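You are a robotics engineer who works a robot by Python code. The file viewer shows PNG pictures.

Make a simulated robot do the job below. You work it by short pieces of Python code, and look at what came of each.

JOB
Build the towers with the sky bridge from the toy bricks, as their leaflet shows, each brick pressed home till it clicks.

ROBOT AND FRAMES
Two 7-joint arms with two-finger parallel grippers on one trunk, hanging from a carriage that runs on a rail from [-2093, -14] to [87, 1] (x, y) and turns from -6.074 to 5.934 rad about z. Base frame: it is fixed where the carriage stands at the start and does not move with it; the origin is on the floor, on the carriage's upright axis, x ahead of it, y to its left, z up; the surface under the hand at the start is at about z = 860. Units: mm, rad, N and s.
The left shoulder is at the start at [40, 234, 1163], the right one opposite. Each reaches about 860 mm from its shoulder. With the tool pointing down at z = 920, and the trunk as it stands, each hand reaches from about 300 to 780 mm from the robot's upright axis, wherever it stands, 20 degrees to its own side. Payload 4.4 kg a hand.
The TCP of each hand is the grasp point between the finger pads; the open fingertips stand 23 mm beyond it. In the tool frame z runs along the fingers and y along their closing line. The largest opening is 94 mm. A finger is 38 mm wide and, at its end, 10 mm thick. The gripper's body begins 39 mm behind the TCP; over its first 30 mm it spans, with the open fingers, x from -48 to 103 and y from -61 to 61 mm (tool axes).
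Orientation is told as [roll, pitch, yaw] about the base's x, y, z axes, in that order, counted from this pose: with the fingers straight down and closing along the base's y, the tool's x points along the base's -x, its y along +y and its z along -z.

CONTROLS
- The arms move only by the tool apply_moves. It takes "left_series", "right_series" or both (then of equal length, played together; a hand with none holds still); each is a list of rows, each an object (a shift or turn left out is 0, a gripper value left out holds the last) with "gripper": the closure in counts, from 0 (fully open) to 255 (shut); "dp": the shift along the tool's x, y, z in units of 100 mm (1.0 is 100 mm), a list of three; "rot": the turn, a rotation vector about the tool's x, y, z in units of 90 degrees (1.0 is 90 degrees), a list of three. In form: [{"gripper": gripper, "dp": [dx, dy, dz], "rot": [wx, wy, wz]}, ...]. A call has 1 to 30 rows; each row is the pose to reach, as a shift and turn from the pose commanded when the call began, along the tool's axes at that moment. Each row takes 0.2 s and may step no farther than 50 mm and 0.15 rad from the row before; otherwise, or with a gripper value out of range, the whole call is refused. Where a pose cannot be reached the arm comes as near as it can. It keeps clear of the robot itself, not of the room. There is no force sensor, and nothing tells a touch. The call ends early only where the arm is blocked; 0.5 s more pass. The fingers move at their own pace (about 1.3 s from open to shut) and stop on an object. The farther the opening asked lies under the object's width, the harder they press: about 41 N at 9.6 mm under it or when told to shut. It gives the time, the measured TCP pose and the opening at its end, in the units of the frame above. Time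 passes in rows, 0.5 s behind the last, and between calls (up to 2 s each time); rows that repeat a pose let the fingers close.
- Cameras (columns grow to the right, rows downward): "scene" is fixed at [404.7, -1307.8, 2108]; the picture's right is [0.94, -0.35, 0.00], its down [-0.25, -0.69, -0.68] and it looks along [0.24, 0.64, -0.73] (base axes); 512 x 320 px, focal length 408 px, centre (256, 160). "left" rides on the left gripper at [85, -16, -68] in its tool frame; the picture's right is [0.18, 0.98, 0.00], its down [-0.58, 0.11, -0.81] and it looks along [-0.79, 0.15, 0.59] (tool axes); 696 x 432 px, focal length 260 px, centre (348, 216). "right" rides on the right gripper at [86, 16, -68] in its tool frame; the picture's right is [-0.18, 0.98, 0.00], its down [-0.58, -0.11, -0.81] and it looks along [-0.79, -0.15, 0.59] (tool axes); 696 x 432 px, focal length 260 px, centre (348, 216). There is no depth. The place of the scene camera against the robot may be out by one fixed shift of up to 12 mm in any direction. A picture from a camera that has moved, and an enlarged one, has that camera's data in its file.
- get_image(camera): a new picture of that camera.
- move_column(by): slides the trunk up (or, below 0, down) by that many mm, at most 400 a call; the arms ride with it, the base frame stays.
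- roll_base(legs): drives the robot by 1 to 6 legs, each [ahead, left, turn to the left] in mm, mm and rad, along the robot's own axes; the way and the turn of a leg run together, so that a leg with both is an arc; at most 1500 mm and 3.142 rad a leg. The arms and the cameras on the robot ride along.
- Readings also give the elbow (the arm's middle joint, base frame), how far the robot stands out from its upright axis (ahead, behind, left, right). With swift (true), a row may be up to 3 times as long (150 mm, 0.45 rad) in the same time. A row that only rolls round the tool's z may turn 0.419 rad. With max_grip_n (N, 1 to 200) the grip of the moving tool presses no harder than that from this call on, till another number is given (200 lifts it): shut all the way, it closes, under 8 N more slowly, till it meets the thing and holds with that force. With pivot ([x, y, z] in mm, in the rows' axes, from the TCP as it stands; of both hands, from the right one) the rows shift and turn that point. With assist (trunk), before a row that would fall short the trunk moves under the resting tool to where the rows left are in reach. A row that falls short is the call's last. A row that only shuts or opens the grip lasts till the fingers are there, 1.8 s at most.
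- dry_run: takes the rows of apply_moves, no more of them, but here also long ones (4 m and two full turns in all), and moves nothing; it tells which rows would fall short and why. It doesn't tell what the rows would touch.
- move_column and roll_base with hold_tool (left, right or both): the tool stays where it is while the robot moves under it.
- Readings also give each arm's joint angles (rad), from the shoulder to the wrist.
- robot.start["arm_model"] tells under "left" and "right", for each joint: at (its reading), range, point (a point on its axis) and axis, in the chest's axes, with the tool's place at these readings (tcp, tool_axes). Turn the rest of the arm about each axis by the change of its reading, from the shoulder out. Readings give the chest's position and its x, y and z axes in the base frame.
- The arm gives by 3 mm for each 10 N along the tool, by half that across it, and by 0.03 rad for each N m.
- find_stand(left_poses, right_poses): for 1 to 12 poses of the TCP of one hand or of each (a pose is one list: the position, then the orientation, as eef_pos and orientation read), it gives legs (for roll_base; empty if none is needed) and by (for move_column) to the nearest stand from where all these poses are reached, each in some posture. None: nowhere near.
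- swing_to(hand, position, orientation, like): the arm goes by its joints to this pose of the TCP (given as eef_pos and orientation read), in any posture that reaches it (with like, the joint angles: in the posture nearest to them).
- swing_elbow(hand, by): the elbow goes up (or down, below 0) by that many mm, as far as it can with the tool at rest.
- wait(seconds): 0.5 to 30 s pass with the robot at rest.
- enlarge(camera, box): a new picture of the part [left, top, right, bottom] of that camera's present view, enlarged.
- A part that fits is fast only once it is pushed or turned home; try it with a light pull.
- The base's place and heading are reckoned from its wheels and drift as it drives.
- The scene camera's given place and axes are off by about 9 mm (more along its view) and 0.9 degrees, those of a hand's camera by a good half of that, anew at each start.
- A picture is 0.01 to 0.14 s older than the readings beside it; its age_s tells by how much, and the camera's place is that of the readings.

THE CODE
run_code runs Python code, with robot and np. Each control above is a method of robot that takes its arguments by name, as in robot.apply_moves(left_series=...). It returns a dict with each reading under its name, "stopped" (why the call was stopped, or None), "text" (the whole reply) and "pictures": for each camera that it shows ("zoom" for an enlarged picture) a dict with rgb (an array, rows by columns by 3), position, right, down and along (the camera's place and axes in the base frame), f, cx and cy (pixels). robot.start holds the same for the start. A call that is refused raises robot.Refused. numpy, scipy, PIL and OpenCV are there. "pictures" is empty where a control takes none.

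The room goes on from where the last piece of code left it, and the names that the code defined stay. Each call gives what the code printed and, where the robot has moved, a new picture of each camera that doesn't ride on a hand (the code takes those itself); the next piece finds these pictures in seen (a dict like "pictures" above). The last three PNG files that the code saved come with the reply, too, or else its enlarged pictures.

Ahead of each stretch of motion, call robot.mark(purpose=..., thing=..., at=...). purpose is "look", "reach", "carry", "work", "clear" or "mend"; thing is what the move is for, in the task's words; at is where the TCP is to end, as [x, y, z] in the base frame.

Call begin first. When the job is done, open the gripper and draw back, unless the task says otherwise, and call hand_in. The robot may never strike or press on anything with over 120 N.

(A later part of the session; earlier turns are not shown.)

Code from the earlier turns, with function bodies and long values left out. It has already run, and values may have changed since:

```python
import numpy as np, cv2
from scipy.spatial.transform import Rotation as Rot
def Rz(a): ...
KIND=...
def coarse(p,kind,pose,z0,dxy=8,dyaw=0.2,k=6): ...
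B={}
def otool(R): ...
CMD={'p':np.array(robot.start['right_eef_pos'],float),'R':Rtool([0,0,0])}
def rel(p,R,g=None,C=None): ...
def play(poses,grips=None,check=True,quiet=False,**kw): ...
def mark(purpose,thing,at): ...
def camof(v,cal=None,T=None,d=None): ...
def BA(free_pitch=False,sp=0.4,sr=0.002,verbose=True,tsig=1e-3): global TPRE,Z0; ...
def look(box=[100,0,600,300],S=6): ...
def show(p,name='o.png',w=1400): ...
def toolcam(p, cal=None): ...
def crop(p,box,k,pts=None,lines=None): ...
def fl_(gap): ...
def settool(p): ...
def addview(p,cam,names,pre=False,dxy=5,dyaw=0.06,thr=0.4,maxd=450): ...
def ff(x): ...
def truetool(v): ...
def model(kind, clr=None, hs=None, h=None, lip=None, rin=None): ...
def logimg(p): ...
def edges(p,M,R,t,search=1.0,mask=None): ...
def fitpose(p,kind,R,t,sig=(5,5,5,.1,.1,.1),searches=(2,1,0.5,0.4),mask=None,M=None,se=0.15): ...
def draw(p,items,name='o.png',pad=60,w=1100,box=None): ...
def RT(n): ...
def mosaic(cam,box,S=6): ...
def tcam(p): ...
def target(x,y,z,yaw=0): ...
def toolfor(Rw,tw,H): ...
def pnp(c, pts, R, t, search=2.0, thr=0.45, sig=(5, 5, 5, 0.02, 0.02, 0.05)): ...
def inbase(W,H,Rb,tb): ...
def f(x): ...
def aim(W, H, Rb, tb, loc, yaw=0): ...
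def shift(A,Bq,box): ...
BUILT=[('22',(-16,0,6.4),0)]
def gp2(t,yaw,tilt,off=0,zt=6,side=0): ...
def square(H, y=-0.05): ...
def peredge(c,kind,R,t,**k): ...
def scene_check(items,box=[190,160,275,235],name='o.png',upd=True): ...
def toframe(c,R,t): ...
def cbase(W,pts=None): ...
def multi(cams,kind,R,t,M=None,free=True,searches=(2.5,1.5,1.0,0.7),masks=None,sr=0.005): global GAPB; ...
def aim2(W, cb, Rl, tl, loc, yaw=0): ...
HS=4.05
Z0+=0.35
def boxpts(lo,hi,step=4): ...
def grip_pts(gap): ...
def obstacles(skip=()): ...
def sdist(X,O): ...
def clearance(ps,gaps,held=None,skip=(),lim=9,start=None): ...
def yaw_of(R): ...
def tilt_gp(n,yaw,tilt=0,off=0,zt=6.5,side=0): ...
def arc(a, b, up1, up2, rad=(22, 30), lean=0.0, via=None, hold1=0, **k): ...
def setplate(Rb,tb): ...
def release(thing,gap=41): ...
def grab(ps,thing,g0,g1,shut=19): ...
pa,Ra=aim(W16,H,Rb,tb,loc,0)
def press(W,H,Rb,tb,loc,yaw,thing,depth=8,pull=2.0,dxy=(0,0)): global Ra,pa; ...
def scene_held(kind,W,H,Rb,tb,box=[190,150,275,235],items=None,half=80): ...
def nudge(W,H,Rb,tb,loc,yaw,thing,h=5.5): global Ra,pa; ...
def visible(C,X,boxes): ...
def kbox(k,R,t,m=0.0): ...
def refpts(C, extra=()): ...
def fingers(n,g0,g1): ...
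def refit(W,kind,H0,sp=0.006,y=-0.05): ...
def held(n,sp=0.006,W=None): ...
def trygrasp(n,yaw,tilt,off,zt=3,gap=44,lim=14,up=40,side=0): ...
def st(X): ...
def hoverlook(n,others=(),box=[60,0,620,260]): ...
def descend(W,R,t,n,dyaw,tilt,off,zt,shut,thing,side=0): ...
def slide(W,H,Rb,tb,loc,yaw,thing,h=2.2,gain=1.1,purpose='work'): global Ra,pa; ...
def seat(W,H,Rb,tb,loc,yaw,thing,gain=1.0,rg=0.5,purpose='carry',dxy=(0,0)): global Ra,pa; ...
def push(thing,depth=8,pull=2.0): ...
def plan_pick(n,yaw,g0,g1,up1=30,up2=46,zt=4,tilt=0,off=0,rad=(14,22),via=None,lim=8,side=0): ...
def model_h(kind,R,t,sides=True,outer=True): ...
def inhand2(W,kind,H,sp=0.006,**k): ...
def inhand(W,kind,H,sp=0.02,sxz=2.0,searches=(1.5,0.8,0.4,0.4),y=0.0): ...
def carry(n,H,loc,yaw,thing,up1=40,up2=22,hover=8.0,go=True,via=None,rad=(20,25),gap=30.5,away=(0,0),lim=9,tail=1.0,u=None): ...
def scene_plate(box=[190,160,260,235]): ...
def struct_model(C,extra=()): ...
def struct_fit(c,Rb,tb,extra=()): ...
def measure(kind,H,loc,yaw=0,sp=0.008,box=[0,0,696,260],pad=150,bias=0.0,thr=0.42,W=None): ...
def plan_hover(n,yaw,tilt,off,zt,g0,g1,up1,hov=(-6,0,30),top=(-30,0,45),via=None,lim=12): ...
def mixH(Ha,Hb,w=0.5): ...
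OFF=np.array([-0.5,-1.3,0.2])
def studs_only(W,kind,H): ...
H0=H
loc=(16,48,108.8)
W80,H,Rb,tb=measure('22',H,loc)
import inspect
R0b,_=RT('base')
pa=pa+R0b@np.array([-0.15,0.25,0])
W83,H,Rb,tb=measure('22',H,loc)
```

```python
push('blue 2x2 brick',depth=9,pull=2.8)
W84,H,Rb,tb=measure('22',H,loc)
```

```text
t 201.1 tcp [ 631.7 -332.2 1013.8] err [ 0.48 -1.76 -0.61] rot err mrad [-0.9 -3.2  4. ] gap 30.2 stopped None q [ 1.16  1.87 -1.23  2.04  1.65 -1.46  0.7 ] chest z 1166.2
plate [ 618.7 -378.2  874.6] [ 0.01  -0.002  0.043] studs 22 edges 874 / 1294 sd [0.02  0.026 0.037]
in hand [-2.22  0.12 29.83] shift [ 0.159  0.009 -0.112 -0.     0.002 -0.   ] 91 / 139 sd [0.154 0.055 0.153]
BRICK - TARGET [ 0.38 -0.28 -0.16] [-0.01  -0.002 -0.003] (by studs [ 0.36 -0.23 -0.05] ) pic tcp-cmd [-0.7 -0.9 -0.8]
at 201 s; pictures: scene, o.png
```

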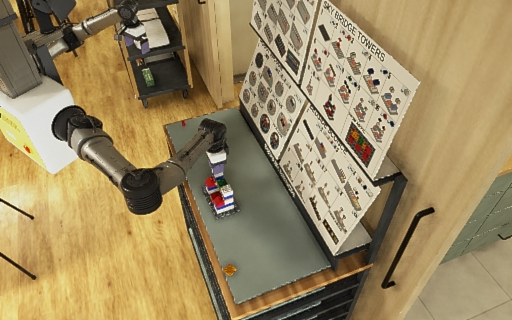

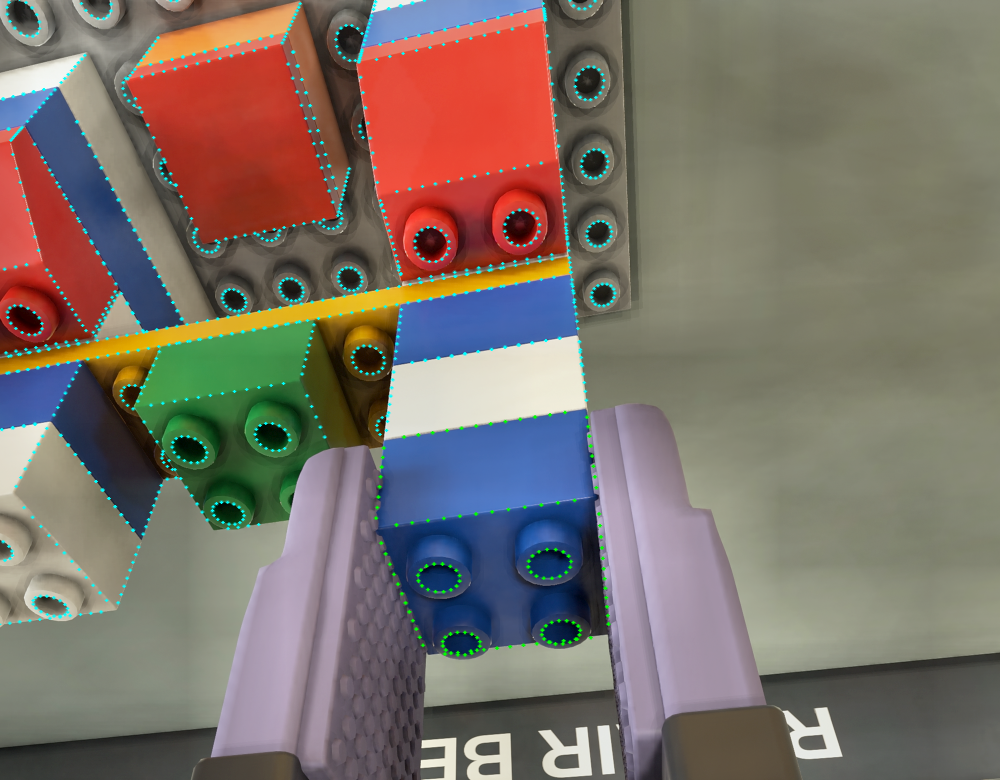

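```python
BUILT.append(('22',loc,0))
import os
print(sorted(os.listdir('.'))[:80])
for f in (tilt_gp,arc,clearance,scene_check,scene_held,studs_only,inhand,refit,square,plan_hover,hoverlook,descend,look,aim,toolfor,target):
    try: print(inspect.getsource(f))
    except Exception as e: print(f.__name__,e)
print(KIND,HS)
r=robot.enlarge(camera='scene',box=[315,20,425,180])
```

```text
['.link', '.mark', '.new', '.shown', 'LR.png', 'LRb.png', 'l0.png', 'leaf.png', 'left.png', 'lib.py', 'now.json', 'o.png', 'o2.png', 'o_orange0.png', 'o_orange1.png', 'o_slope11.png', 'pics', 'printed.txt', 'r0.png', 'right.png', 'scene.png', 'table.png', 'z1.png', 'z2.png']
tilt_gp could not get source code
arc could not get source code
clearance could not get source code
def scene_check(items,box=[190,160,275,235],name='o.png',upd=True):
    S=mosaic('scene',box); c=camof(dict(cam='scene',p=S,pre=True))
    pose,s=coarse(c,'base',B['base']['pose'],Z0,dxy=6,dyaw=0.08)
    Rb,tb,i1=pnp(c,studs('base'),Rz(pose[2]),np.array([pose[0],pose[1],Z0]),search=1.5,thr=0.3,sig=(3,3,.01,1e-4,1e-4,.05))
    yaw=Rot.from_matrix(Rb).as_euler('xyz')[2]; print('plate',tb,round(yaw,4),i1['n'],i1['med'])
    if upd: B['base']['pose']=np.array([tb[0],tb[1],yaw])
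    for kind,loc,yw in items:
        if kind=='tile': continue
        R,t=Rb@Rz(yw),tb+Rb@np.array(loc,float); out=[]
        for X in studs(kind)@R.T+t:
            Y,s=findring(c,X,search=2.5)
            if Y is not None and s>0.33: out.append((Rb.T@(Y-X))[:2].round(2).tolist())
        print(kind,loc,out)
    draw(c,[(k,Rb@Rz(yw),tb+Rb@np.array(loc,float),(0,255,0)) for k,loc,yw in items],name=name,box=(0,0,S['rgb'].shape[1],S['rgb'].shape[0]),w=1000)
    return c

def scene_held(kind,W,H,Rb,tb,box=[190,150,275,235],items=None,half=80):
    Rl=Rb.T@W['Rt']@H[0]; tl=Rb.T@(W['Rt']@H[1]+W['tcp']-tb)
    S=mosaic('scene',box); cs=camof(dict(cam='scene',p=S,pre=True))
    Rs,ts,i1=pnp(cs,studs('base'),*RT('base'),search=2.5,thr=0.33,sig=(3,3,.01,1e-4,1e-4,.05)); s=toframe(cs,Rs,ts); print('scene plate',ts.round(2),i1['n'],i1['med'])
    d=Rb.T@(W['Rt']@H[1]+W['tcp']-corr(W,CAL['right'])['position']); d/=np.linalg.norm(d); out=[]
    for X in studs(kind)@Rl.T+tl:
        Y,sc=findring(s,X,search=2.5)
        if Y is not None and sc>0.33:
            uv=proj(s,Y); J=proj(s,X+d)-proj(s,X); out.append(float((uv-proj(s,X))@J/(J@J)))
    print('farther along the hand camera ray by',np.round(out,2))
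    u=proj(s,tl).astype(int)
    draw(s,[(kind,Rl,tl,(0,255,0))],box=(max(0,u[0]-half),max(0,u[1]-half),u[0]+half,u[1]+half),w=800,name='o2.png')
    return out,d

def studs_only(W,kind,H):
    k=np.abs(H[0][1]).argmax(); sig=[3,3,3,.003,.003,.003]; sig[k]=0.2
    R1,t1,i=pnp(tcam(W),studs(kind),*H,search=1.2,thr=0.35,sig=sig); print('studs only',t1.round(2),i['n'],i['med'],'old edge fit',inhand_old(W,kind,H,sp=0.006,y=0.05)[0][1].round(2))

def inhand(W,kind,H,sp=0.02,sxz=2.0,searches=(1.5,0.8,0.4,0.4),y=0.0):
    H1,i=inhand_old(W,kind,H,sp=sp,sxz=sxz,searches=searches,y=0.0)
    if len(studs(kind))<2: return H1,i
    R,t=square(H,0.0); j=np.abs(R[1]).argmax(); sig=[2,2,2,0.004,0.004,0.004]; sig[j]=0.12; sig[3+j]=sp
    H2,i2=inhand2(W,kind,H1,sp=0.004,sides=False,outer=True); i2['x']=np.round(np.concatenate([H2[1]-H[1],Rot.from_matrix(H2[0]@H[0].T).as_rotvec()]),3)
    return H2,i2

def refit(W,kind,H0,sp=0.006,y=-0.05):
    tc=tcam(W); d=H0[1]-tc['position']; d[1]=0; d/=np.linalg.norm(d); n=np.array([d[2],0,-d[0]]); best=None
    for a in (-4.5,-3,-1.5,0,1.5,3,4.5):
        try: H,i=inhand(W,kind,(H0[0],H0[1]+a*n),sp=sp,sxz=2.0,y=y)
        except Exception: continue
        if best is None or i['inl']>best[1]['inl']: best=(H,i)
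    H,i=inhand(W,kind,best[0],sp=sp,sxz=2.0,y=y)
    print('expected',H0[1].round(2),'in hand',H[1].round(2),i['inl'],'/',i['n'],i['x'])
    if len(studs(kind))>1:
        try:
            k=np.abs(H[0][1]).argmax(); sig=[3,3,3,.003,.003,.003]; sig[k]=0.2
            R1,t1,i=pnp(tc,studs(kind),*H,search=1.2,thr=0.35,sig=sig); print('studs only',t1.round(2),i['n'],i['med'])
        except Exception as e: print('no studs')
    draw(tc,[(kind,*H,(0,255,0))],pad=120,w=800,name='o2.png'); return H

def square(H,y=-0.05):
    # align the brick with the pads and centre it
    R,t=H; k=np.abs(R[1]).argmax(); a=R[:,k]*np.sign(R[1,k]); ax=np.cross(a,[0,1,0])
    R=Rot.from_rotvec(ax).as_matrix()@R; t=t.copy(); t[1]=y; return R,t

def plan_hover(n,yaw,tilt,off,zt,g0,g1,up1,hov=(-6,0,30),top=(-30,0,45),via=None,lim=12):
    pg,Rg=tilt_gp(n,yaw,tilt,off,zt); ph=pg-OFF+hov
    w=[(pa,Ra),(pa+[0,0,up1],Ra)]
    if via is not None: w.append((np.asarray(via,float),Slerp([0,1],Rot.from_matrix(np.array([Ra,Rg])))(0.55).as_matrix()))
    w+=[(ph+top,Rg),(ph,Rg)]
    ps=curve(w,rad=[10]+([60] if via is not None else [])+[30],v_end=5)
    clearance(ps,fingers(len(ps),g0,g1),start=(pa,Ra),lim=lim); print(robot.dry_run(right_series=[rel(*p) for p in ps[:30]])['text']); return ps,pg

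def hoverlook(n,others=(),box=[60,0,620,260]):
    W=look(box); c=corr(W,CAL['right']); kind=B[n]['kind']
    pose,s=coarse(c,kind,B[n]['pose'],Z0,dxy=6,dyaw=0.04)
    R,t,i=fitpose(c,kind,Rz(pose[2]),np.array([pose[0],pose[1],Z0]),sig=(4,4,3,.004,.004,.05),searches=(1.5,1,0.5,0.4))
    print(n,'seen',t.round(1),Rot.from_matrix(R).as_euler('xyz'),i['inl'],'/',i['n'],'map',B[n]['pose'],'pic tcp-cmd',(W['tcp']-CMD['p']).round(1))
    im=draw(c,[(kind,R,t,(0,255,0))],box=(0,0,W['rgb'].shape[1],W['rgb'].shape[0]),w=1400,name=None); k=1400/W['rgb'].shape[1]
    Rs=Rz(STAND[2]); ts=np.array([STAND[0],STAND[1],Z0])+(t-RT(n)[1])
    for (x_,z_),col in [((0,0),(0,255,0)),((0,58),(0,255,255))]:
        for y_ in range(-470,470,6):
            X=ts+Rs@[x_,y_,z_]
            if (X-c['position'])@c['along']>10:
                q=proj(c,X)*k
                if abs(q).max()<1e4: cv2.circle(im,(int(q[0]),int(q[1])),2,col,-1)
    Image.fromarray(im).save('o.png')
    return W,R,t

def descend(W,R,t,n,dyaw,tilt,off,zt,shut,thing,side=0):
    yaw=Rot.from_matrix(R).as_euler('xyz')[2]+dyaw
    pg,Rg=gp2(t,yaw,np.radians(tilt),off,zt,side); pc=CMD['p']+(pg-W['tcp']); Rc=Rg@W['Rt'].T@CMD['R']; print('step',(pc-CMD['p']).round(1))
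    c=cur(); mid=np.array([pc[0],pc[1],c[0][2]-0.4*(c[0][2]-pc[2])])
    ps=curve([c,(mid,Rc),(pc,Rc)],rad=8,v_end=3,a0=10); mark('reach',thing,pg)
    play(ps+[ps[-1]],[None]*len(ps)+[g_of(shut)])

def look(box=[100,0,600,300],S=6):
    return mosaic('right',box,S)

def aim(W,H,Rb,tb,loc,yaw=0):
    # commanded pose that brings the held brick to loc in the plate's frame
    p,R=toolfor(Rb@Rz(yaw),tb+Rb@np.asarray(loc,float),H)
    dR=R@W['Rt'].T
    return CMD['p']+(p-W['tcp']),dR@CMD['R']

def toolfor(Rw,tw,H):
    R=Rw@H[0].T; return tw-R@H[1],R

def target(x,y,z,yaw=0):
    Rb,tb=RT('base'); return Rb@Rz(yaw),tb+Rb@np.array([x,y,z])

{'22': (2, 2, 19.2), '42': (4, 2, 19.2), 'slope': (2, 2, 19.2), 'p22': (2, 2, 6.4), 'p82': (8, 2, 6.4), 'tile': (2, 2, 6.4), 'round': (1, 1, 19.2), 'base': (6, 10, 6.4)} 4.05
at 201 s; pictures: 3453_zoom.png
```

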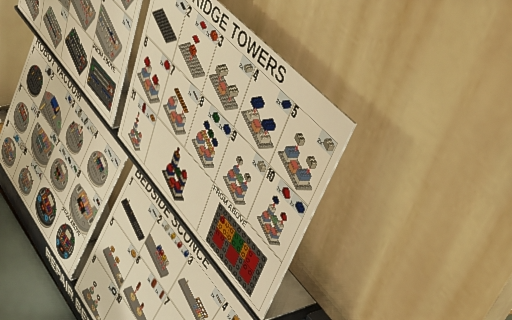

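View /workdir/runs/start0/leaf.png

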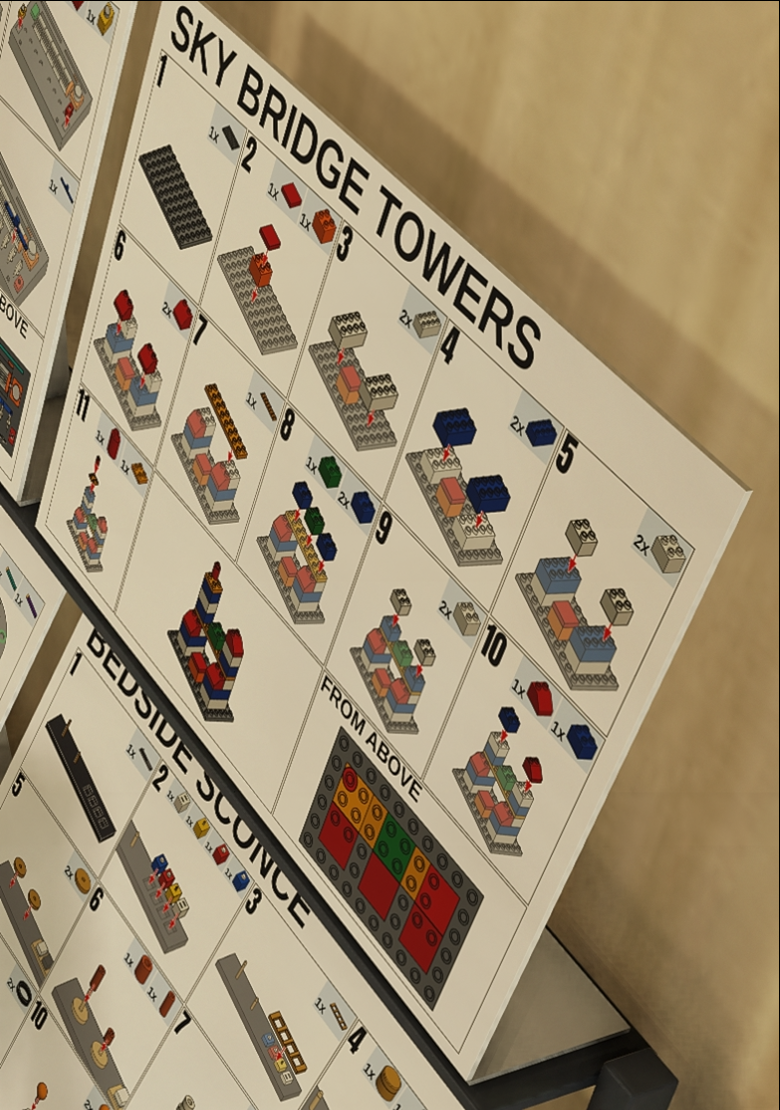

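View /workdir/runs/start0/LR.png

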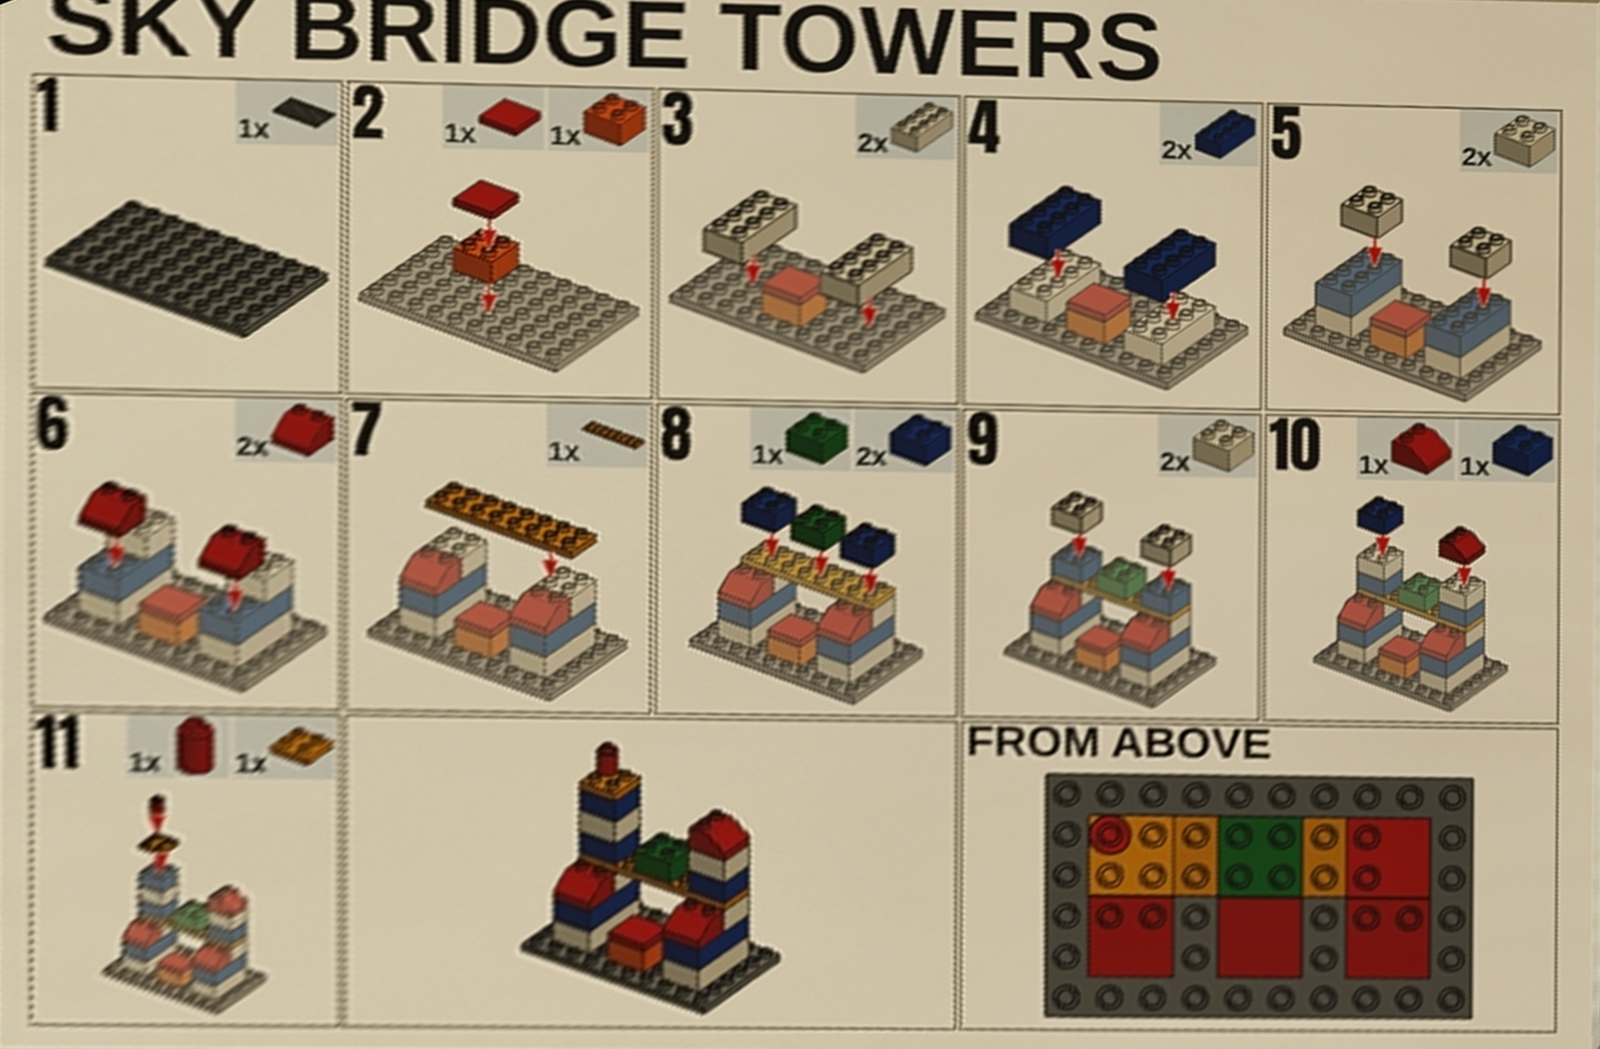

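```python
pa=CMD['p']-[0,0,0.0]; Ra=CMD['R']
print(pa,otool(Ra))
pa=pa-np.array([0,0,1.5])
n='slope3'
ps=plan_pick(n,B[n]['pose'][2]-np.pi,40,50,up1=30,up2=60,rad=(10,35),zt=3.5)
for p in ps: print(p[0].round(1),np.round(otool(p[1]),2))
pg,Rg=tilt_gp(n,B[n]['pose'][2]-np.pi,0,0,3.5,0)
R,t=RT(n); Hx=(Rg.T@R,Rg.T@(t-pg)); print(Hx)
Rw,tw=target(16,-48,108.8,np.pi/2); pt,Rt=toolfor(Rw,tw,Hx); print(pt,otool(Rt))
print(robot.dry_run(right_series=[rel(pg-OFF,Rg),rel(pg-OFF+[0,0,150],Rg),rel(pt+[0,0,40],Rt),rel(pt,Rt)])['text'])
```

```text
[ 631.221 -330.444 1014.405] [0.005 0.001 0.034]
rows 10 clearances {('finger', 'built16'): (4.1, 0.7), ('finger', 'built16 studs'): (0.3, 2.7), ('finger', 'mat'): (3.5, 10)}
every row is in reach
[ 631.2 -330.4 1027.6] [0.01 0.   0.03]
[ 635.7 -313.9 1037.2] [ 0.    0.   -0.01]
[ 646.1 -276.1 1024. ] [ 0.    0.   -0.11]
[ 657.4 -234.7 1009.5] [ 0.    0.   -0.22]
[ 668.7 -193.3  995.1] [ 0.    0.   -0.32]
[ 680.  -151.9  980.7] [ 0.    0.   -0.43]
[ 690.9 -111.8  964.9] [ 0.    0.   -0.55]
[695.9 -93.5 934.2] [ 0.    0.   -0.59]
[696.7 -90.8 910.1] [ 0.    0.   -0.59]
[696.7 -90.7 899.4] [ 0.    0.   -0.59]
(array([[ 1.,  0.,  0.],
       [ 0., -1.,  0.],
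       [ 0.,  0., -1.]]), array([ 0. ,  0. , 26.5]))
[ 635.653 -427.759 1008.382] [ 0.     0.    -1.533]
every row is in reach
at 201 s; pictures: scene
```

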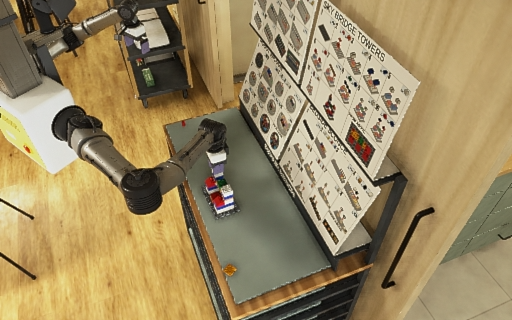

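```python
ps=plan_pick(n,B[n]['pose'][2]-np.pi,40,52,up1=46,up2=75,rad=(16,40),zt=3.5,lim=12)
for p in ps: print(p[0].round(1),np.round(otool(p[1]),2))
```

```text
rows 11 clearances {('finger', 'built15 studs'): (11.1, 0.3), ('finger', 'built16'): (4.1, 0.7), ('finger', 'built16 studs'): (7.0, 0.7), ('finger', 'slope3'): (10.3, 9.7), ('finger', 'mat'): (3.5, 11)}
every row is in reach
[ 631.2 -330.4 1026.8] [0.01 0.   0.03]
[ 632.2 -326.8 1052. ] [0.01 0.   0.03]
[ 641.6 -292.5 1045.5] [ 0.    0.   -0.06]
[ 652.5 -252.7 1031.5] [ 0.    0.   -0.17]
[ 663.3 -212.8 1017.4] [ 0.    0.   -0.27]
[ 674.2 -173.  1003.4] [ 0.    0.   -0.38]
[ 685.1 -133.2  989.4] [ 0.    0.   -0.48]
[ 693.8 -101.5  965.6] [ 0.    0.   -0.59]
[696.5 -91.7 932.2] [ 0.    0.   -0.59]
[696.7 -90.7 909.5] [ 0.    0.   -0.59]
[696.7 -90.7 899.4] [ 0.    0.   -0.59]
at 201 s; pictures: scene
```

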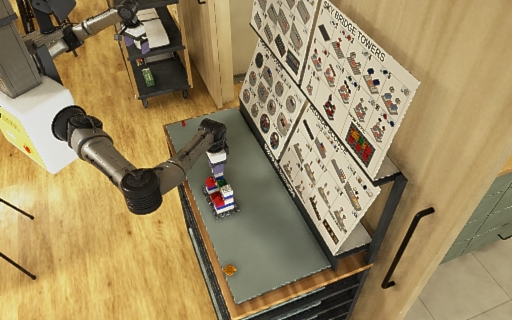

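```python
release('blue 2x2 brick',gap=40)
grab(ps,'red slope brick',40,52)
W85,H=held(n,sp=0.003); H0=H
cS=scene_check(BUILT[13:],box=[190,140,275,235])
```

```text
t 205.4 tcp [697.4 -93.7 900.1] err [ 0.69 -2.95  0.72] rot err mrad [-1.1 -5.3  5.8] gap 30.6 stopped None q [ 1.09  1.18 -1.26  1.84  1.36 -1.48  1.78] chest z 1167.3
expected [ 0.   -0.05 26.5 ] in hand [-0.93  0.05 27.24] 63 / 82 [-0.042  0.015  0.15   0.     0.005  0.   ]
studs only [-2.48  0.24 28.41] 1 0.004
plate [ 618.493 -378.046  873.083] 0.0418 17 0.061
22 (16, 48, 70.4) []
22 (16, -48, 89.6) [[0.32, 0.4], [0.29, 0.45], [0.38, 0.34], [0.32, 0.34]]
22 (16, 48, 89.6) []
22 (16, 48, 108.8) [[0.39, 0.24], [0.3, 0.33], [0.51, 0.13], [0.32, 0.27]]
at 205 s; pictures: scene, o2.png, o.png
```

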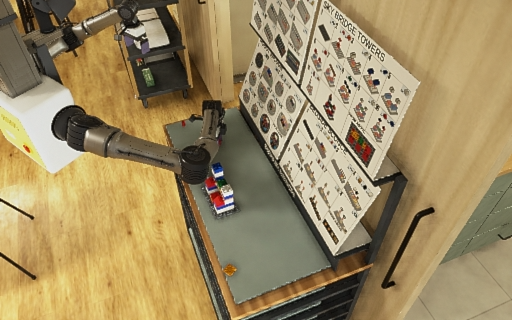

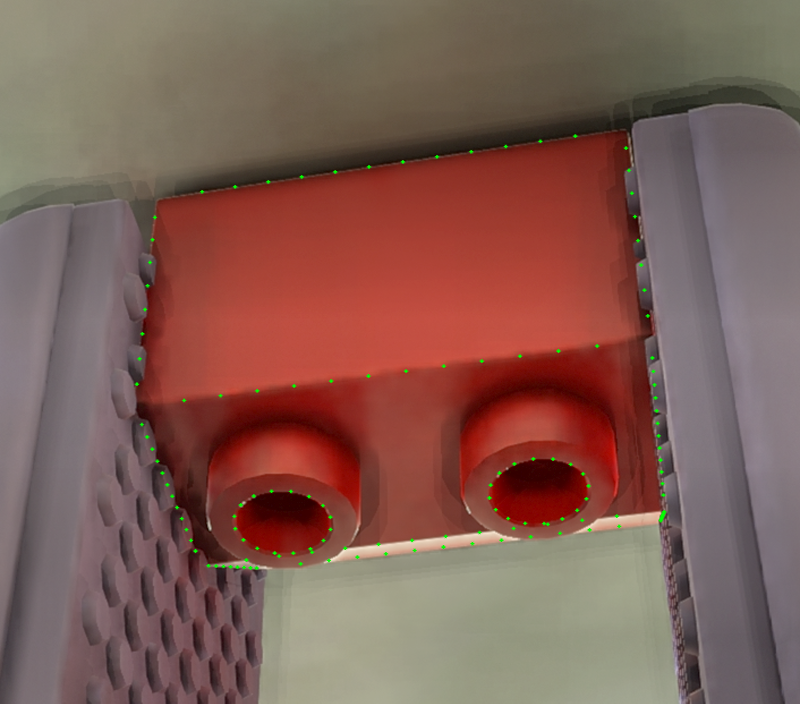

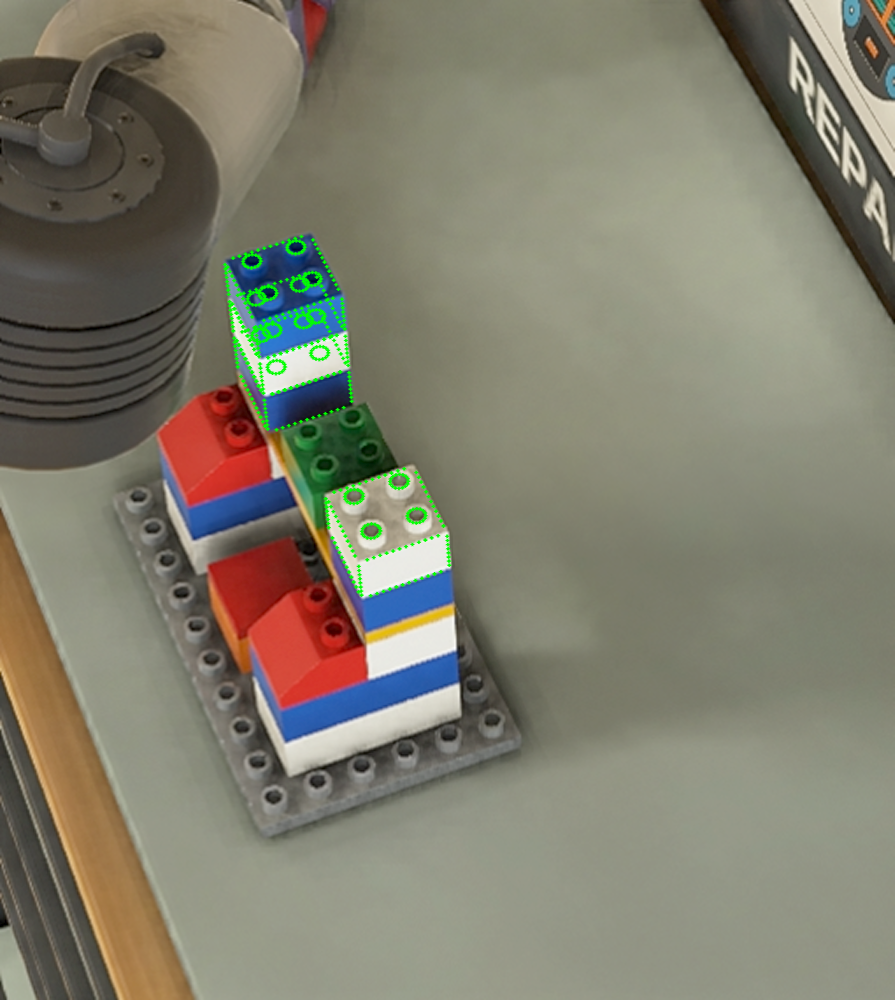

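```python
loc=(16,-48,108.8); yw=np.pi/2
ps=carry(n,H,loc,yw,'red slope brick',up1=110,up2=22,rad=(60,16),via=(690,-330,1052),go=False,gap=30.6,lim=25)
for p in ps: print(p[0].round(1),np.round(otool(p[1]),2))
print(robot.dry_run(right_series=[rel(*p) for p in ps[:30]])['text'])
```

```text
tool [ 636.35  -424.051 1009.111] [ 0.001 -0.013 -1.529]
rows 18 clearances {('finger', 'mat'): (8.1, 0.3), ('brick', 'mat'): (3.7, 0.3), ('finger', 'built16'): (24.1, 8.3), ('finger', 'built16 studs'): (20.3, 9.7), ('brick', 'built16'): (21.4, 9.7), ('brick', 'built16 studs'): (19.3, 9.7), ('brick', 'built14 studs'): (3.9, 18), ('finger', 'built14 studs'): (8.5, 18), ('brick', 'built14'): (8.0, 18), ('finger', 'built14'): (12.0, 18), ('brick', 'built12 studs'): (23.1, 18)}
[696.7 -90.7 913.5] [ 0.    0.   -0.59]
[696.7 -90.7 940.4] [ 0.    0.   -0.59]
[696.5 -97.4 979. ] [ 0.    0.   -0.59]
[ 695.6 -128.7 1009. ] [-0.   -0.   -0.66]
[ 694.5 -170.2 1023.4] [-0.   -0.   -0.75]
[ 693.3 -213.5 1031.2] [-0.   -0.   -0.83]
[ 692.1 -256.8 1039. ] [-0.   -0.   -0.92]
[ 689.4 -300.2 1045.9] [-0.   -0.01 -1.  ]
[ 681.4 -337.7 1048.6] [-0.   -0.01 -1.09]
[ 673.6 -357.6 1048. ] [-0.   -0.01 -1.22]
[ 663.1 -376.9 1045.7] [-0.   -0.01 -1.35]
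[ 652.6 -395.3 1043. ] [ 0.   -0.01 -1.47]
[ 645.2 -408.1 1035.9] [ 0.   -0.01 -1.53]
[ 640.3 -416.7 1025.9] [ 0.   -0.01 -1.53]
[ 638.3 -420.1 1021.4] [ 0.   -0.01 -1.53]
[ 637.4 -421.8 1018.9] [ 0.   -0.01 -1.53]
[ 637.  -422.5 1017.6] [ 0.   -0.01 -1.53]
[ 636.9 -422.8 1016.9] [ 0.   -0.01 -1.53]
every row is in reach
at 205 s; pictures: scene
```

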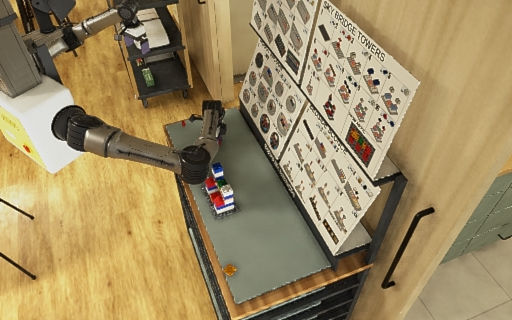

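```python
ps=carry(n,H,loc,yw,'red slope brick',up1=110,up2=22,rad=(60,16),via=(690,-330,1052),go=True,gap=30.6)
W86,H,Rb,tb=measure('slope',H,loc,yw,sp=0.003)
```

```text
tool [ 636.35  -424.051 1009.111] [ 0.001 -0.013 -1.529]
rows 18 clearances {('finger', 'mat'): (8.1, 0.3), ('brick', 'mat'): (3.7, 0.3), ('brick', 'built14 studs'): (3.9, 18), ('brick', 'built14'): (8.0, 18), ('finger', 'built14 studs'): (8.5, 18)}
t 209.5 tcp [ 637.1 -424.5 1017.4] err [ 0.25 -1.75  0.49] rot err mrad [5.  0.3 3.2] gap 30.5 stopped None q [ 1.23  1.97 -1.34  1.88  1.66 -1.45  1.99] chest z 1170.2
plate [ 618.3 -379.8  873.2] [0.    0.002 0.04 ] studs 10 edges 253 / 420 sd [0.043 0.046 0.091]
in hand [-1.36  0.02 27.66] shift [-0.43  -0.034  0.412 -0.001  0.001 -0.   ] 55 / 75 sd [0.209 0.07  0.234]
BRICK - TARGET [-1.45 -0.45  8.69] [-0.001 -0.004  0.006] (by studs [-1.65 -0.72  7.84] ) pic tcp-cmd [-1.9 -3.3  1.4]
at 209 s; pictures: scene, o.png
```

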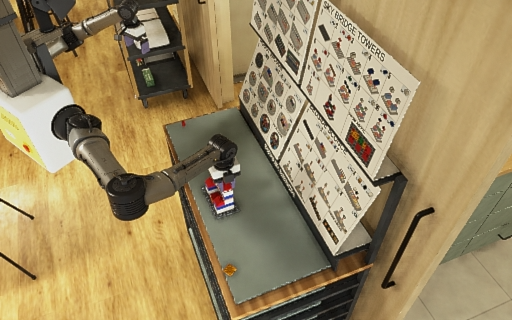

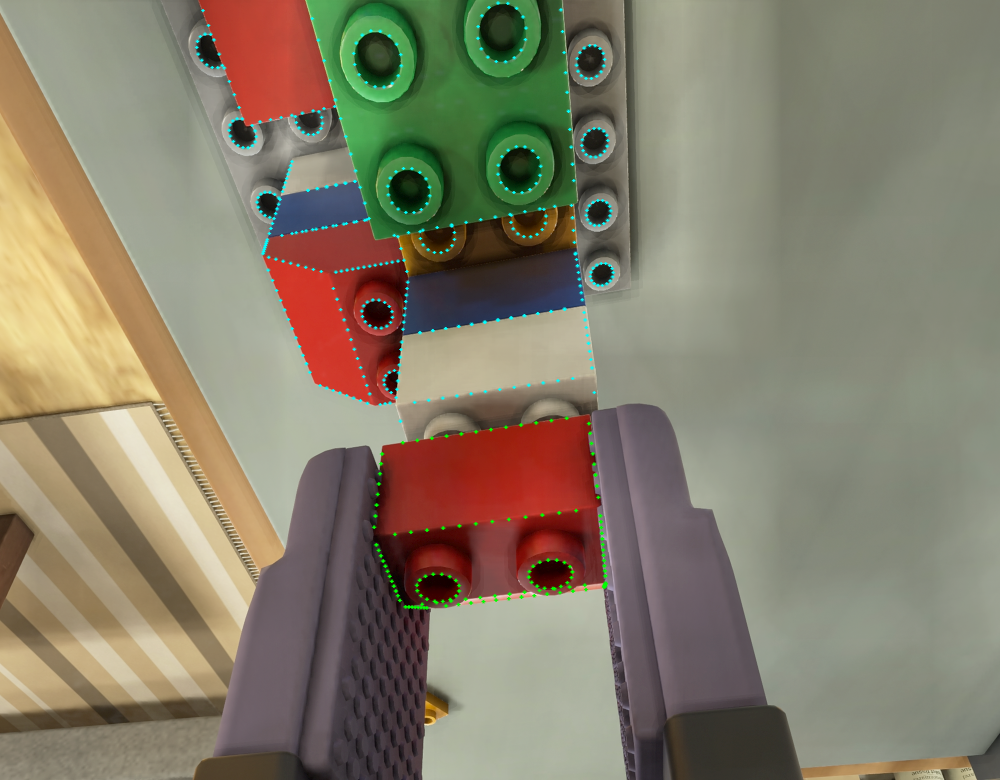

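```python
out,d=scene_held('slope',W86,H,Rb,tb,box=[190,140,275,235],half=110)
print(d)
for Hx in (H0,H,mixH(H0,H,0.5)): print(inbase(W86,Hx,Rb,tb)[0]-loc)
```

```text
scene plate [ 618.5  -378.03  873.08] 17 0.06
farther along the hand camera ray by []
[-0.095 -0.685 -0.722]
[-1.417 -0.016  9.1  ]
[-1.448 -0.45   8.692]
[-1.432 -0.233  8.896]
at 209 s; pictures: o2.png
```

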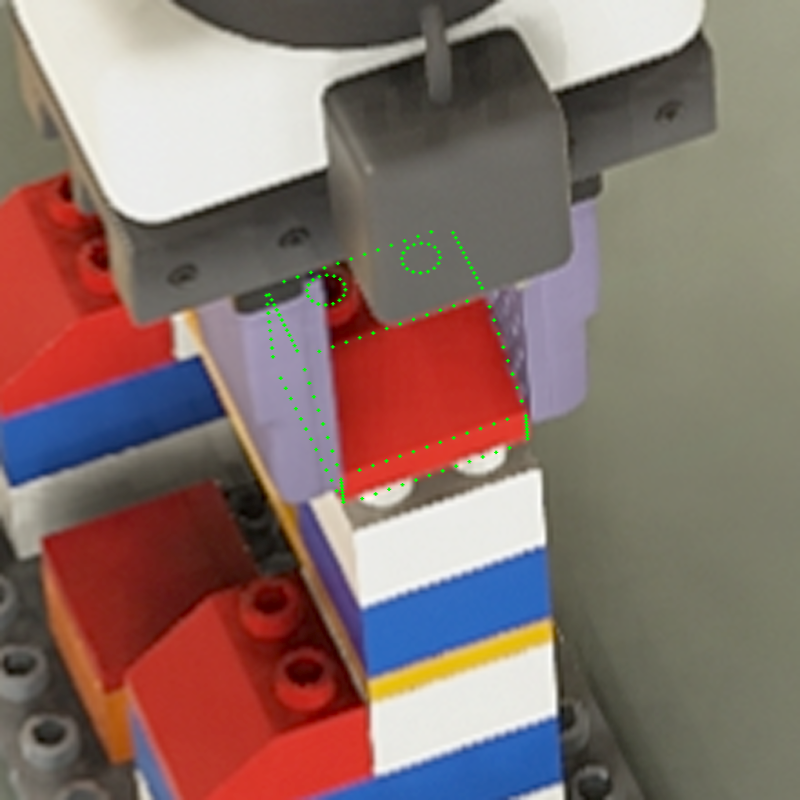

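```python
H=mixH(H0,H,0.65)
seat(W86,H,Rb,tb,loc,yw,'red slope brick',gain=0.95)
W87,H,Rb,tb=measure('slope',H,loc,yw,sp=0.003)
print(inbase(W87,H0,Rb,tb)[0]-loc)
```

```text
correction [ 1.35  0.28 -8.96]
t 210.5 tcp [ 638.8 -423.3 1012.6] err [ 0.6  -0.82  2.45] rot err mrad [0.  2.6 0.3] gap 30.5 stopped None q [ 1.22  1.96 -1.35  1.87  1.65 -1.44  2.  ] chest z 1170.3
plate [ 619.1 -378.3  873.7] [ 0.002 -0.002  0.043] studs 10 edges 251 / 409 sd [0.047 0.051 0.092]
in hand [-1.11  0.03 27.52] shift [-0.028 -0.011  0.132 -0.     0.002  0.   ] 59 / 76 sd [0.204 0.071 0.233]
BRICK - TARGET [0.24 0.19 3.34] [ 0.002  0.002 -0.003] (by studs [ 0.07 -0.1   2.48] ) pic tcp-cmd [-1.1 -1.6  3.1]
[0.264 0.373 3.617]
at 211 s; pictures: scene, o.png
```

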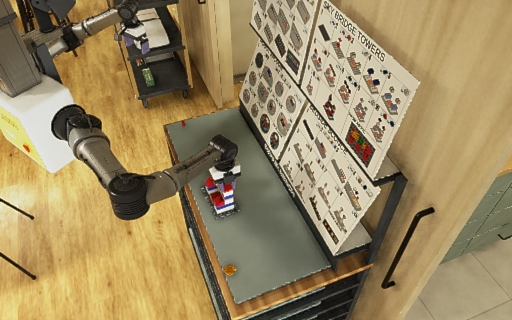

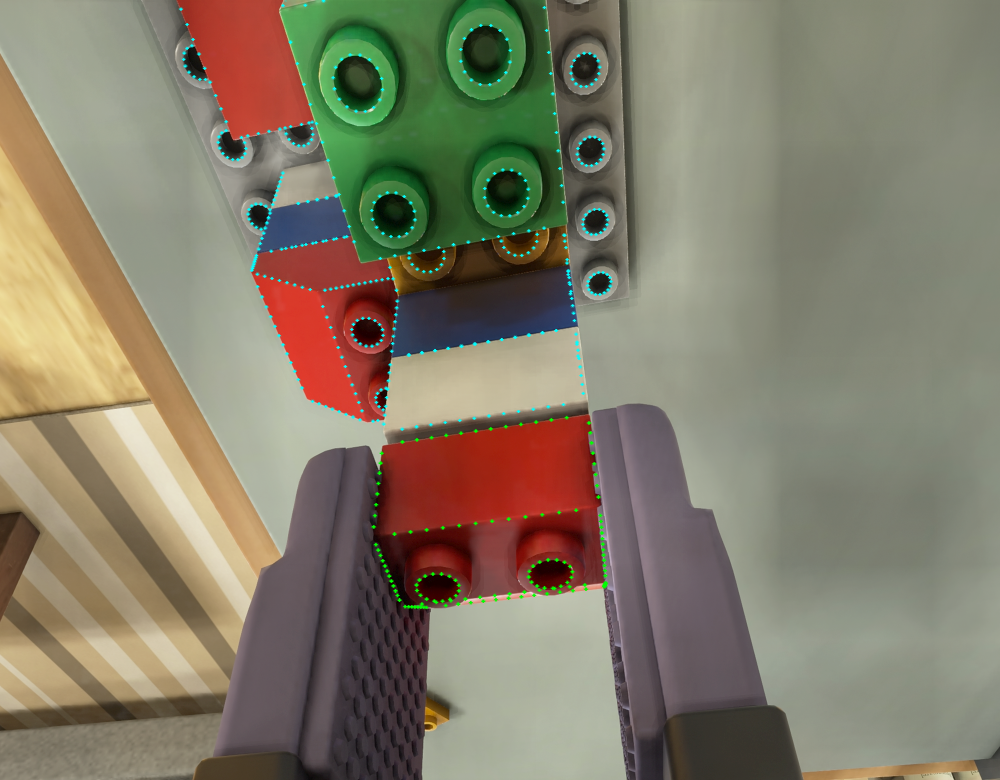

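```python
push('red slope brick',depth=9,pull=2.8)
W88,H,Rb,tb=measure('slope',H,loc,yw,sp=0.003)
```

```text
t 212.1 tcp [ 637.6 -423.7 1009.7] err [-0.6  -1.22 -1.05] rot err mrad [-3.7 -3.6  0.4] gap 30.5 stopped None q [ 1.22  1.97 -1.35  1.88  1.65 -1.43  2.  ] chest z 1169.9
plate [ 619.5 -380.3  873.2] [-0.006 -0.004  0.043] studs 10 edges 249 / 396 sd [0.046 0.05  0.089]
in hand [-1.3   0.01 27.67] shift [-0.189 -0.016  0.152  0.     0.001 -0.   ] 58 / 75 sd [0.198 0.07  0.227]
BRICK - TARGET [ 0.22 -0.05  0.  ] [ 0.    -0.004 -0.004] (by studs [ 0.11 -0.39 -0.82] ) pic tcp-cmd [-1.  -2.6 -0.8]
at 212 s; pictures: scene, o.png
```

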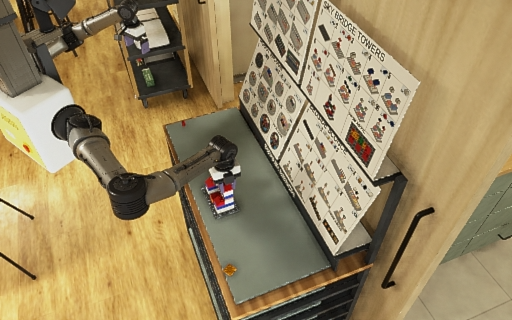

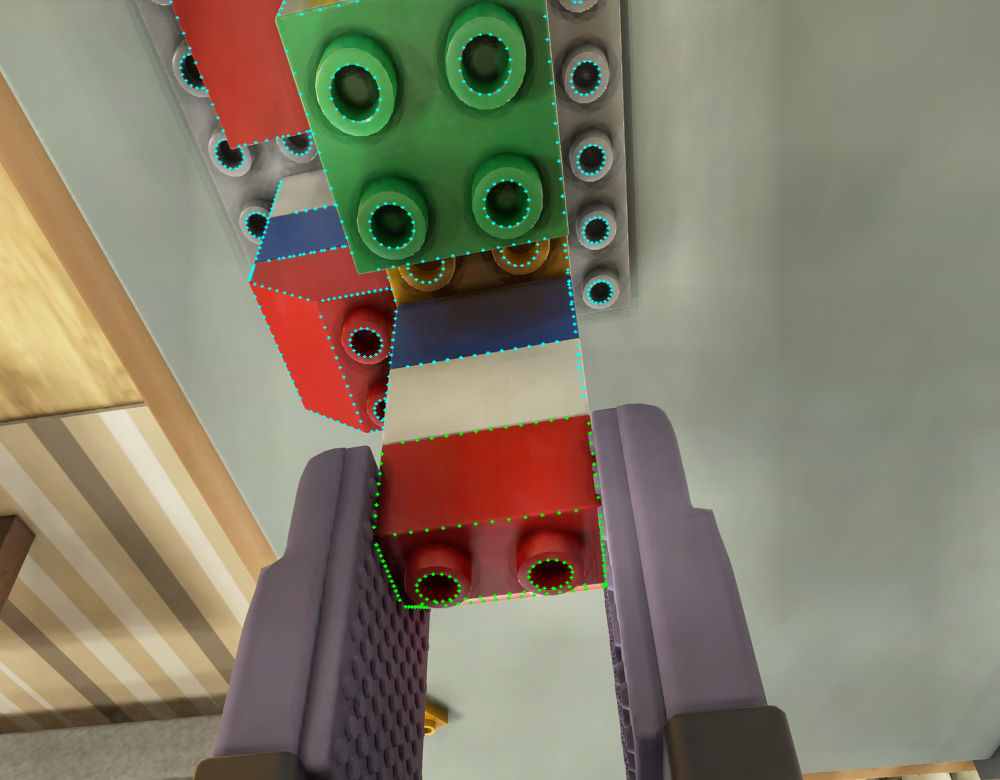

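```python
BUILT.append(('slope',loc,yw))
n='yplate'
S=mosaic('scene',[210,255,250,285]); c=camof(dict(cam='scene',p=S,pre=True))
pose,s=coarse(c,'p22',B[n]['pose'],Z0,dxy=3,dyaw=0.06)
R,t,i=fitpose(c,'p22',Rz(pose[2]),np.array([pose[0],pose[1],Z0]),sig=(4,4,.01,1e-4,1e-4,.05),searches=(1.5,1,0.5,0.4))
print(t,Rot.from_matrix(R).as_euler('xyz'),i['inl'],i['n'],B[n]['pose'])
draw(c,[('p22',R,t,(0,255,0))],name='o2.png',box=(0,0,S['rgb'].shape[1],S['rgb'].shape[0]),w=800)
pa=CMD['p']-np.array([0,0,1.6]); Ra=CMD['R']
ps=plan_pick(n,B[n]['pose'][2]-np.pi/2,40,52,up1=46,up2=75,rad=(16,40),zt=0.7,lim=12)
for p in ps: print(p[0].round(1),np.round(otool(p[1]),2))
```

```text
[ 560.209 -667.176  873.082] [ 0.    -0.     0.559] 46 148 [ 560.069 -666.878    0.55 ]
rows 11 clearances {('finger', 'built14'): (9.4, 0.3), ('finger', 'built14 studs'): (7.7, 0.3), ('finger', 'built17'): (3.1, 1), ('finger', 'built17 studs'): (6.0, 1), ('finger', 'yplate'): (10.4, 11), ('finger', 'mat'): (0.7, 11)}
every row is in reach
[ 638.2 -422.5 1023.1] [ 0.   -0.02 -1.53]
[ 637.  -426.3 1048.5] [ 0.   -0.02 -1.53]
[ 625.6 -462.  1041.5] [-0.   -0.01 -1.45]
[ 612.9 -501.7 1027.9] [-0.   -0.01 -1.37]
[ 600.2 -541.4 1014.3] [-0.   -0.01 -1.28]
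[ 587.5 -581.1 1000.6] [-0.   -0.01 -1.2 ]
[ 574.9 -620.8  987. ] [-0.   -0.   -1.11]
[ 564.1 -654.5  963.4] [ 0.    0.   -1.02]
[ 560.9 -664.6  929.7] [ 0.    0.   -1.02]
[ 560.6 -665.6  906.8] [ 0.    0.   -1.02]
[ 560.6 -665.6  896.6] [ 0.    0.   -1.02]
at 212 s; pictures: scene, o2.png
```

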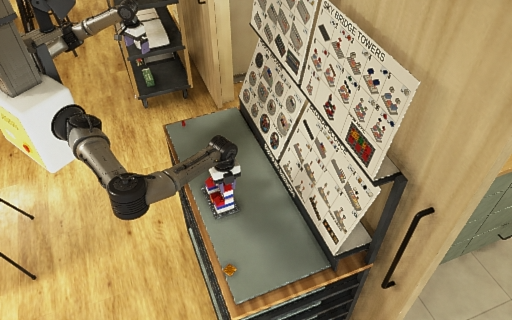

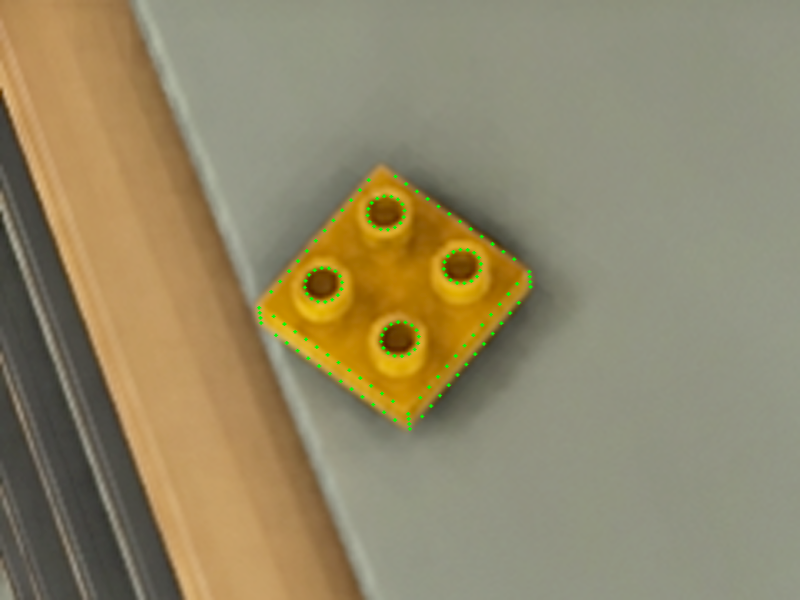

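```python
B[n]['pose']=np.array([560.15,-667.05,0.555])
ps=plan_pick(n,B[n]['pose'][2]-np.pi/2,41,52,up1=46,up2=75,rad=(16,40),zt=0.4,lim=5)
release('red slope brick',gap=41)
grab(ps,'yellow 2x2 plate',41,52)
W89,H=held(n,sp=0.004); H0=H
cS=scene_check(BUILT[16:],box=[190,140,275,235])
```

```text
rows 11 clearances {('finger', 'built17'): (3.6, 1), ('finger', 'mat'): (0.4, 11)}
every row is in reach
t 216.5 tcp [ 561.3 -667.5  896.3] err [ 0.65 -1.75  0.02] rot err mrad [ 0.6 -6.7 -1.2] gap 30.4 stopped None q [ 1.44  2.09 -1.9   1.3   1.77 -1.16  0.72] chest z 1169.8
expected [ 0.   -0.05 23.4 ] in hand [ 0.38  0.09 22.63] 85 / 138 [-0.007  0.002  0.    -0.    -0.    -0.   ]
studs only [-0.98 -0.01 23.84] 4 0.032
plate [ 619.013 -378.846  873.083] 0.0434 17 0.072
22 (16, 48, 108.8) [[0.63, 0.11], [0.39, 0.02], [0.5, 0.04], [0.4, 0.04]]
slope (16, -48, 108.8) [[0.31, 0.15], [0.24, 0.29]]
at 217 s; pictures: scene, o2.png, o.png
```

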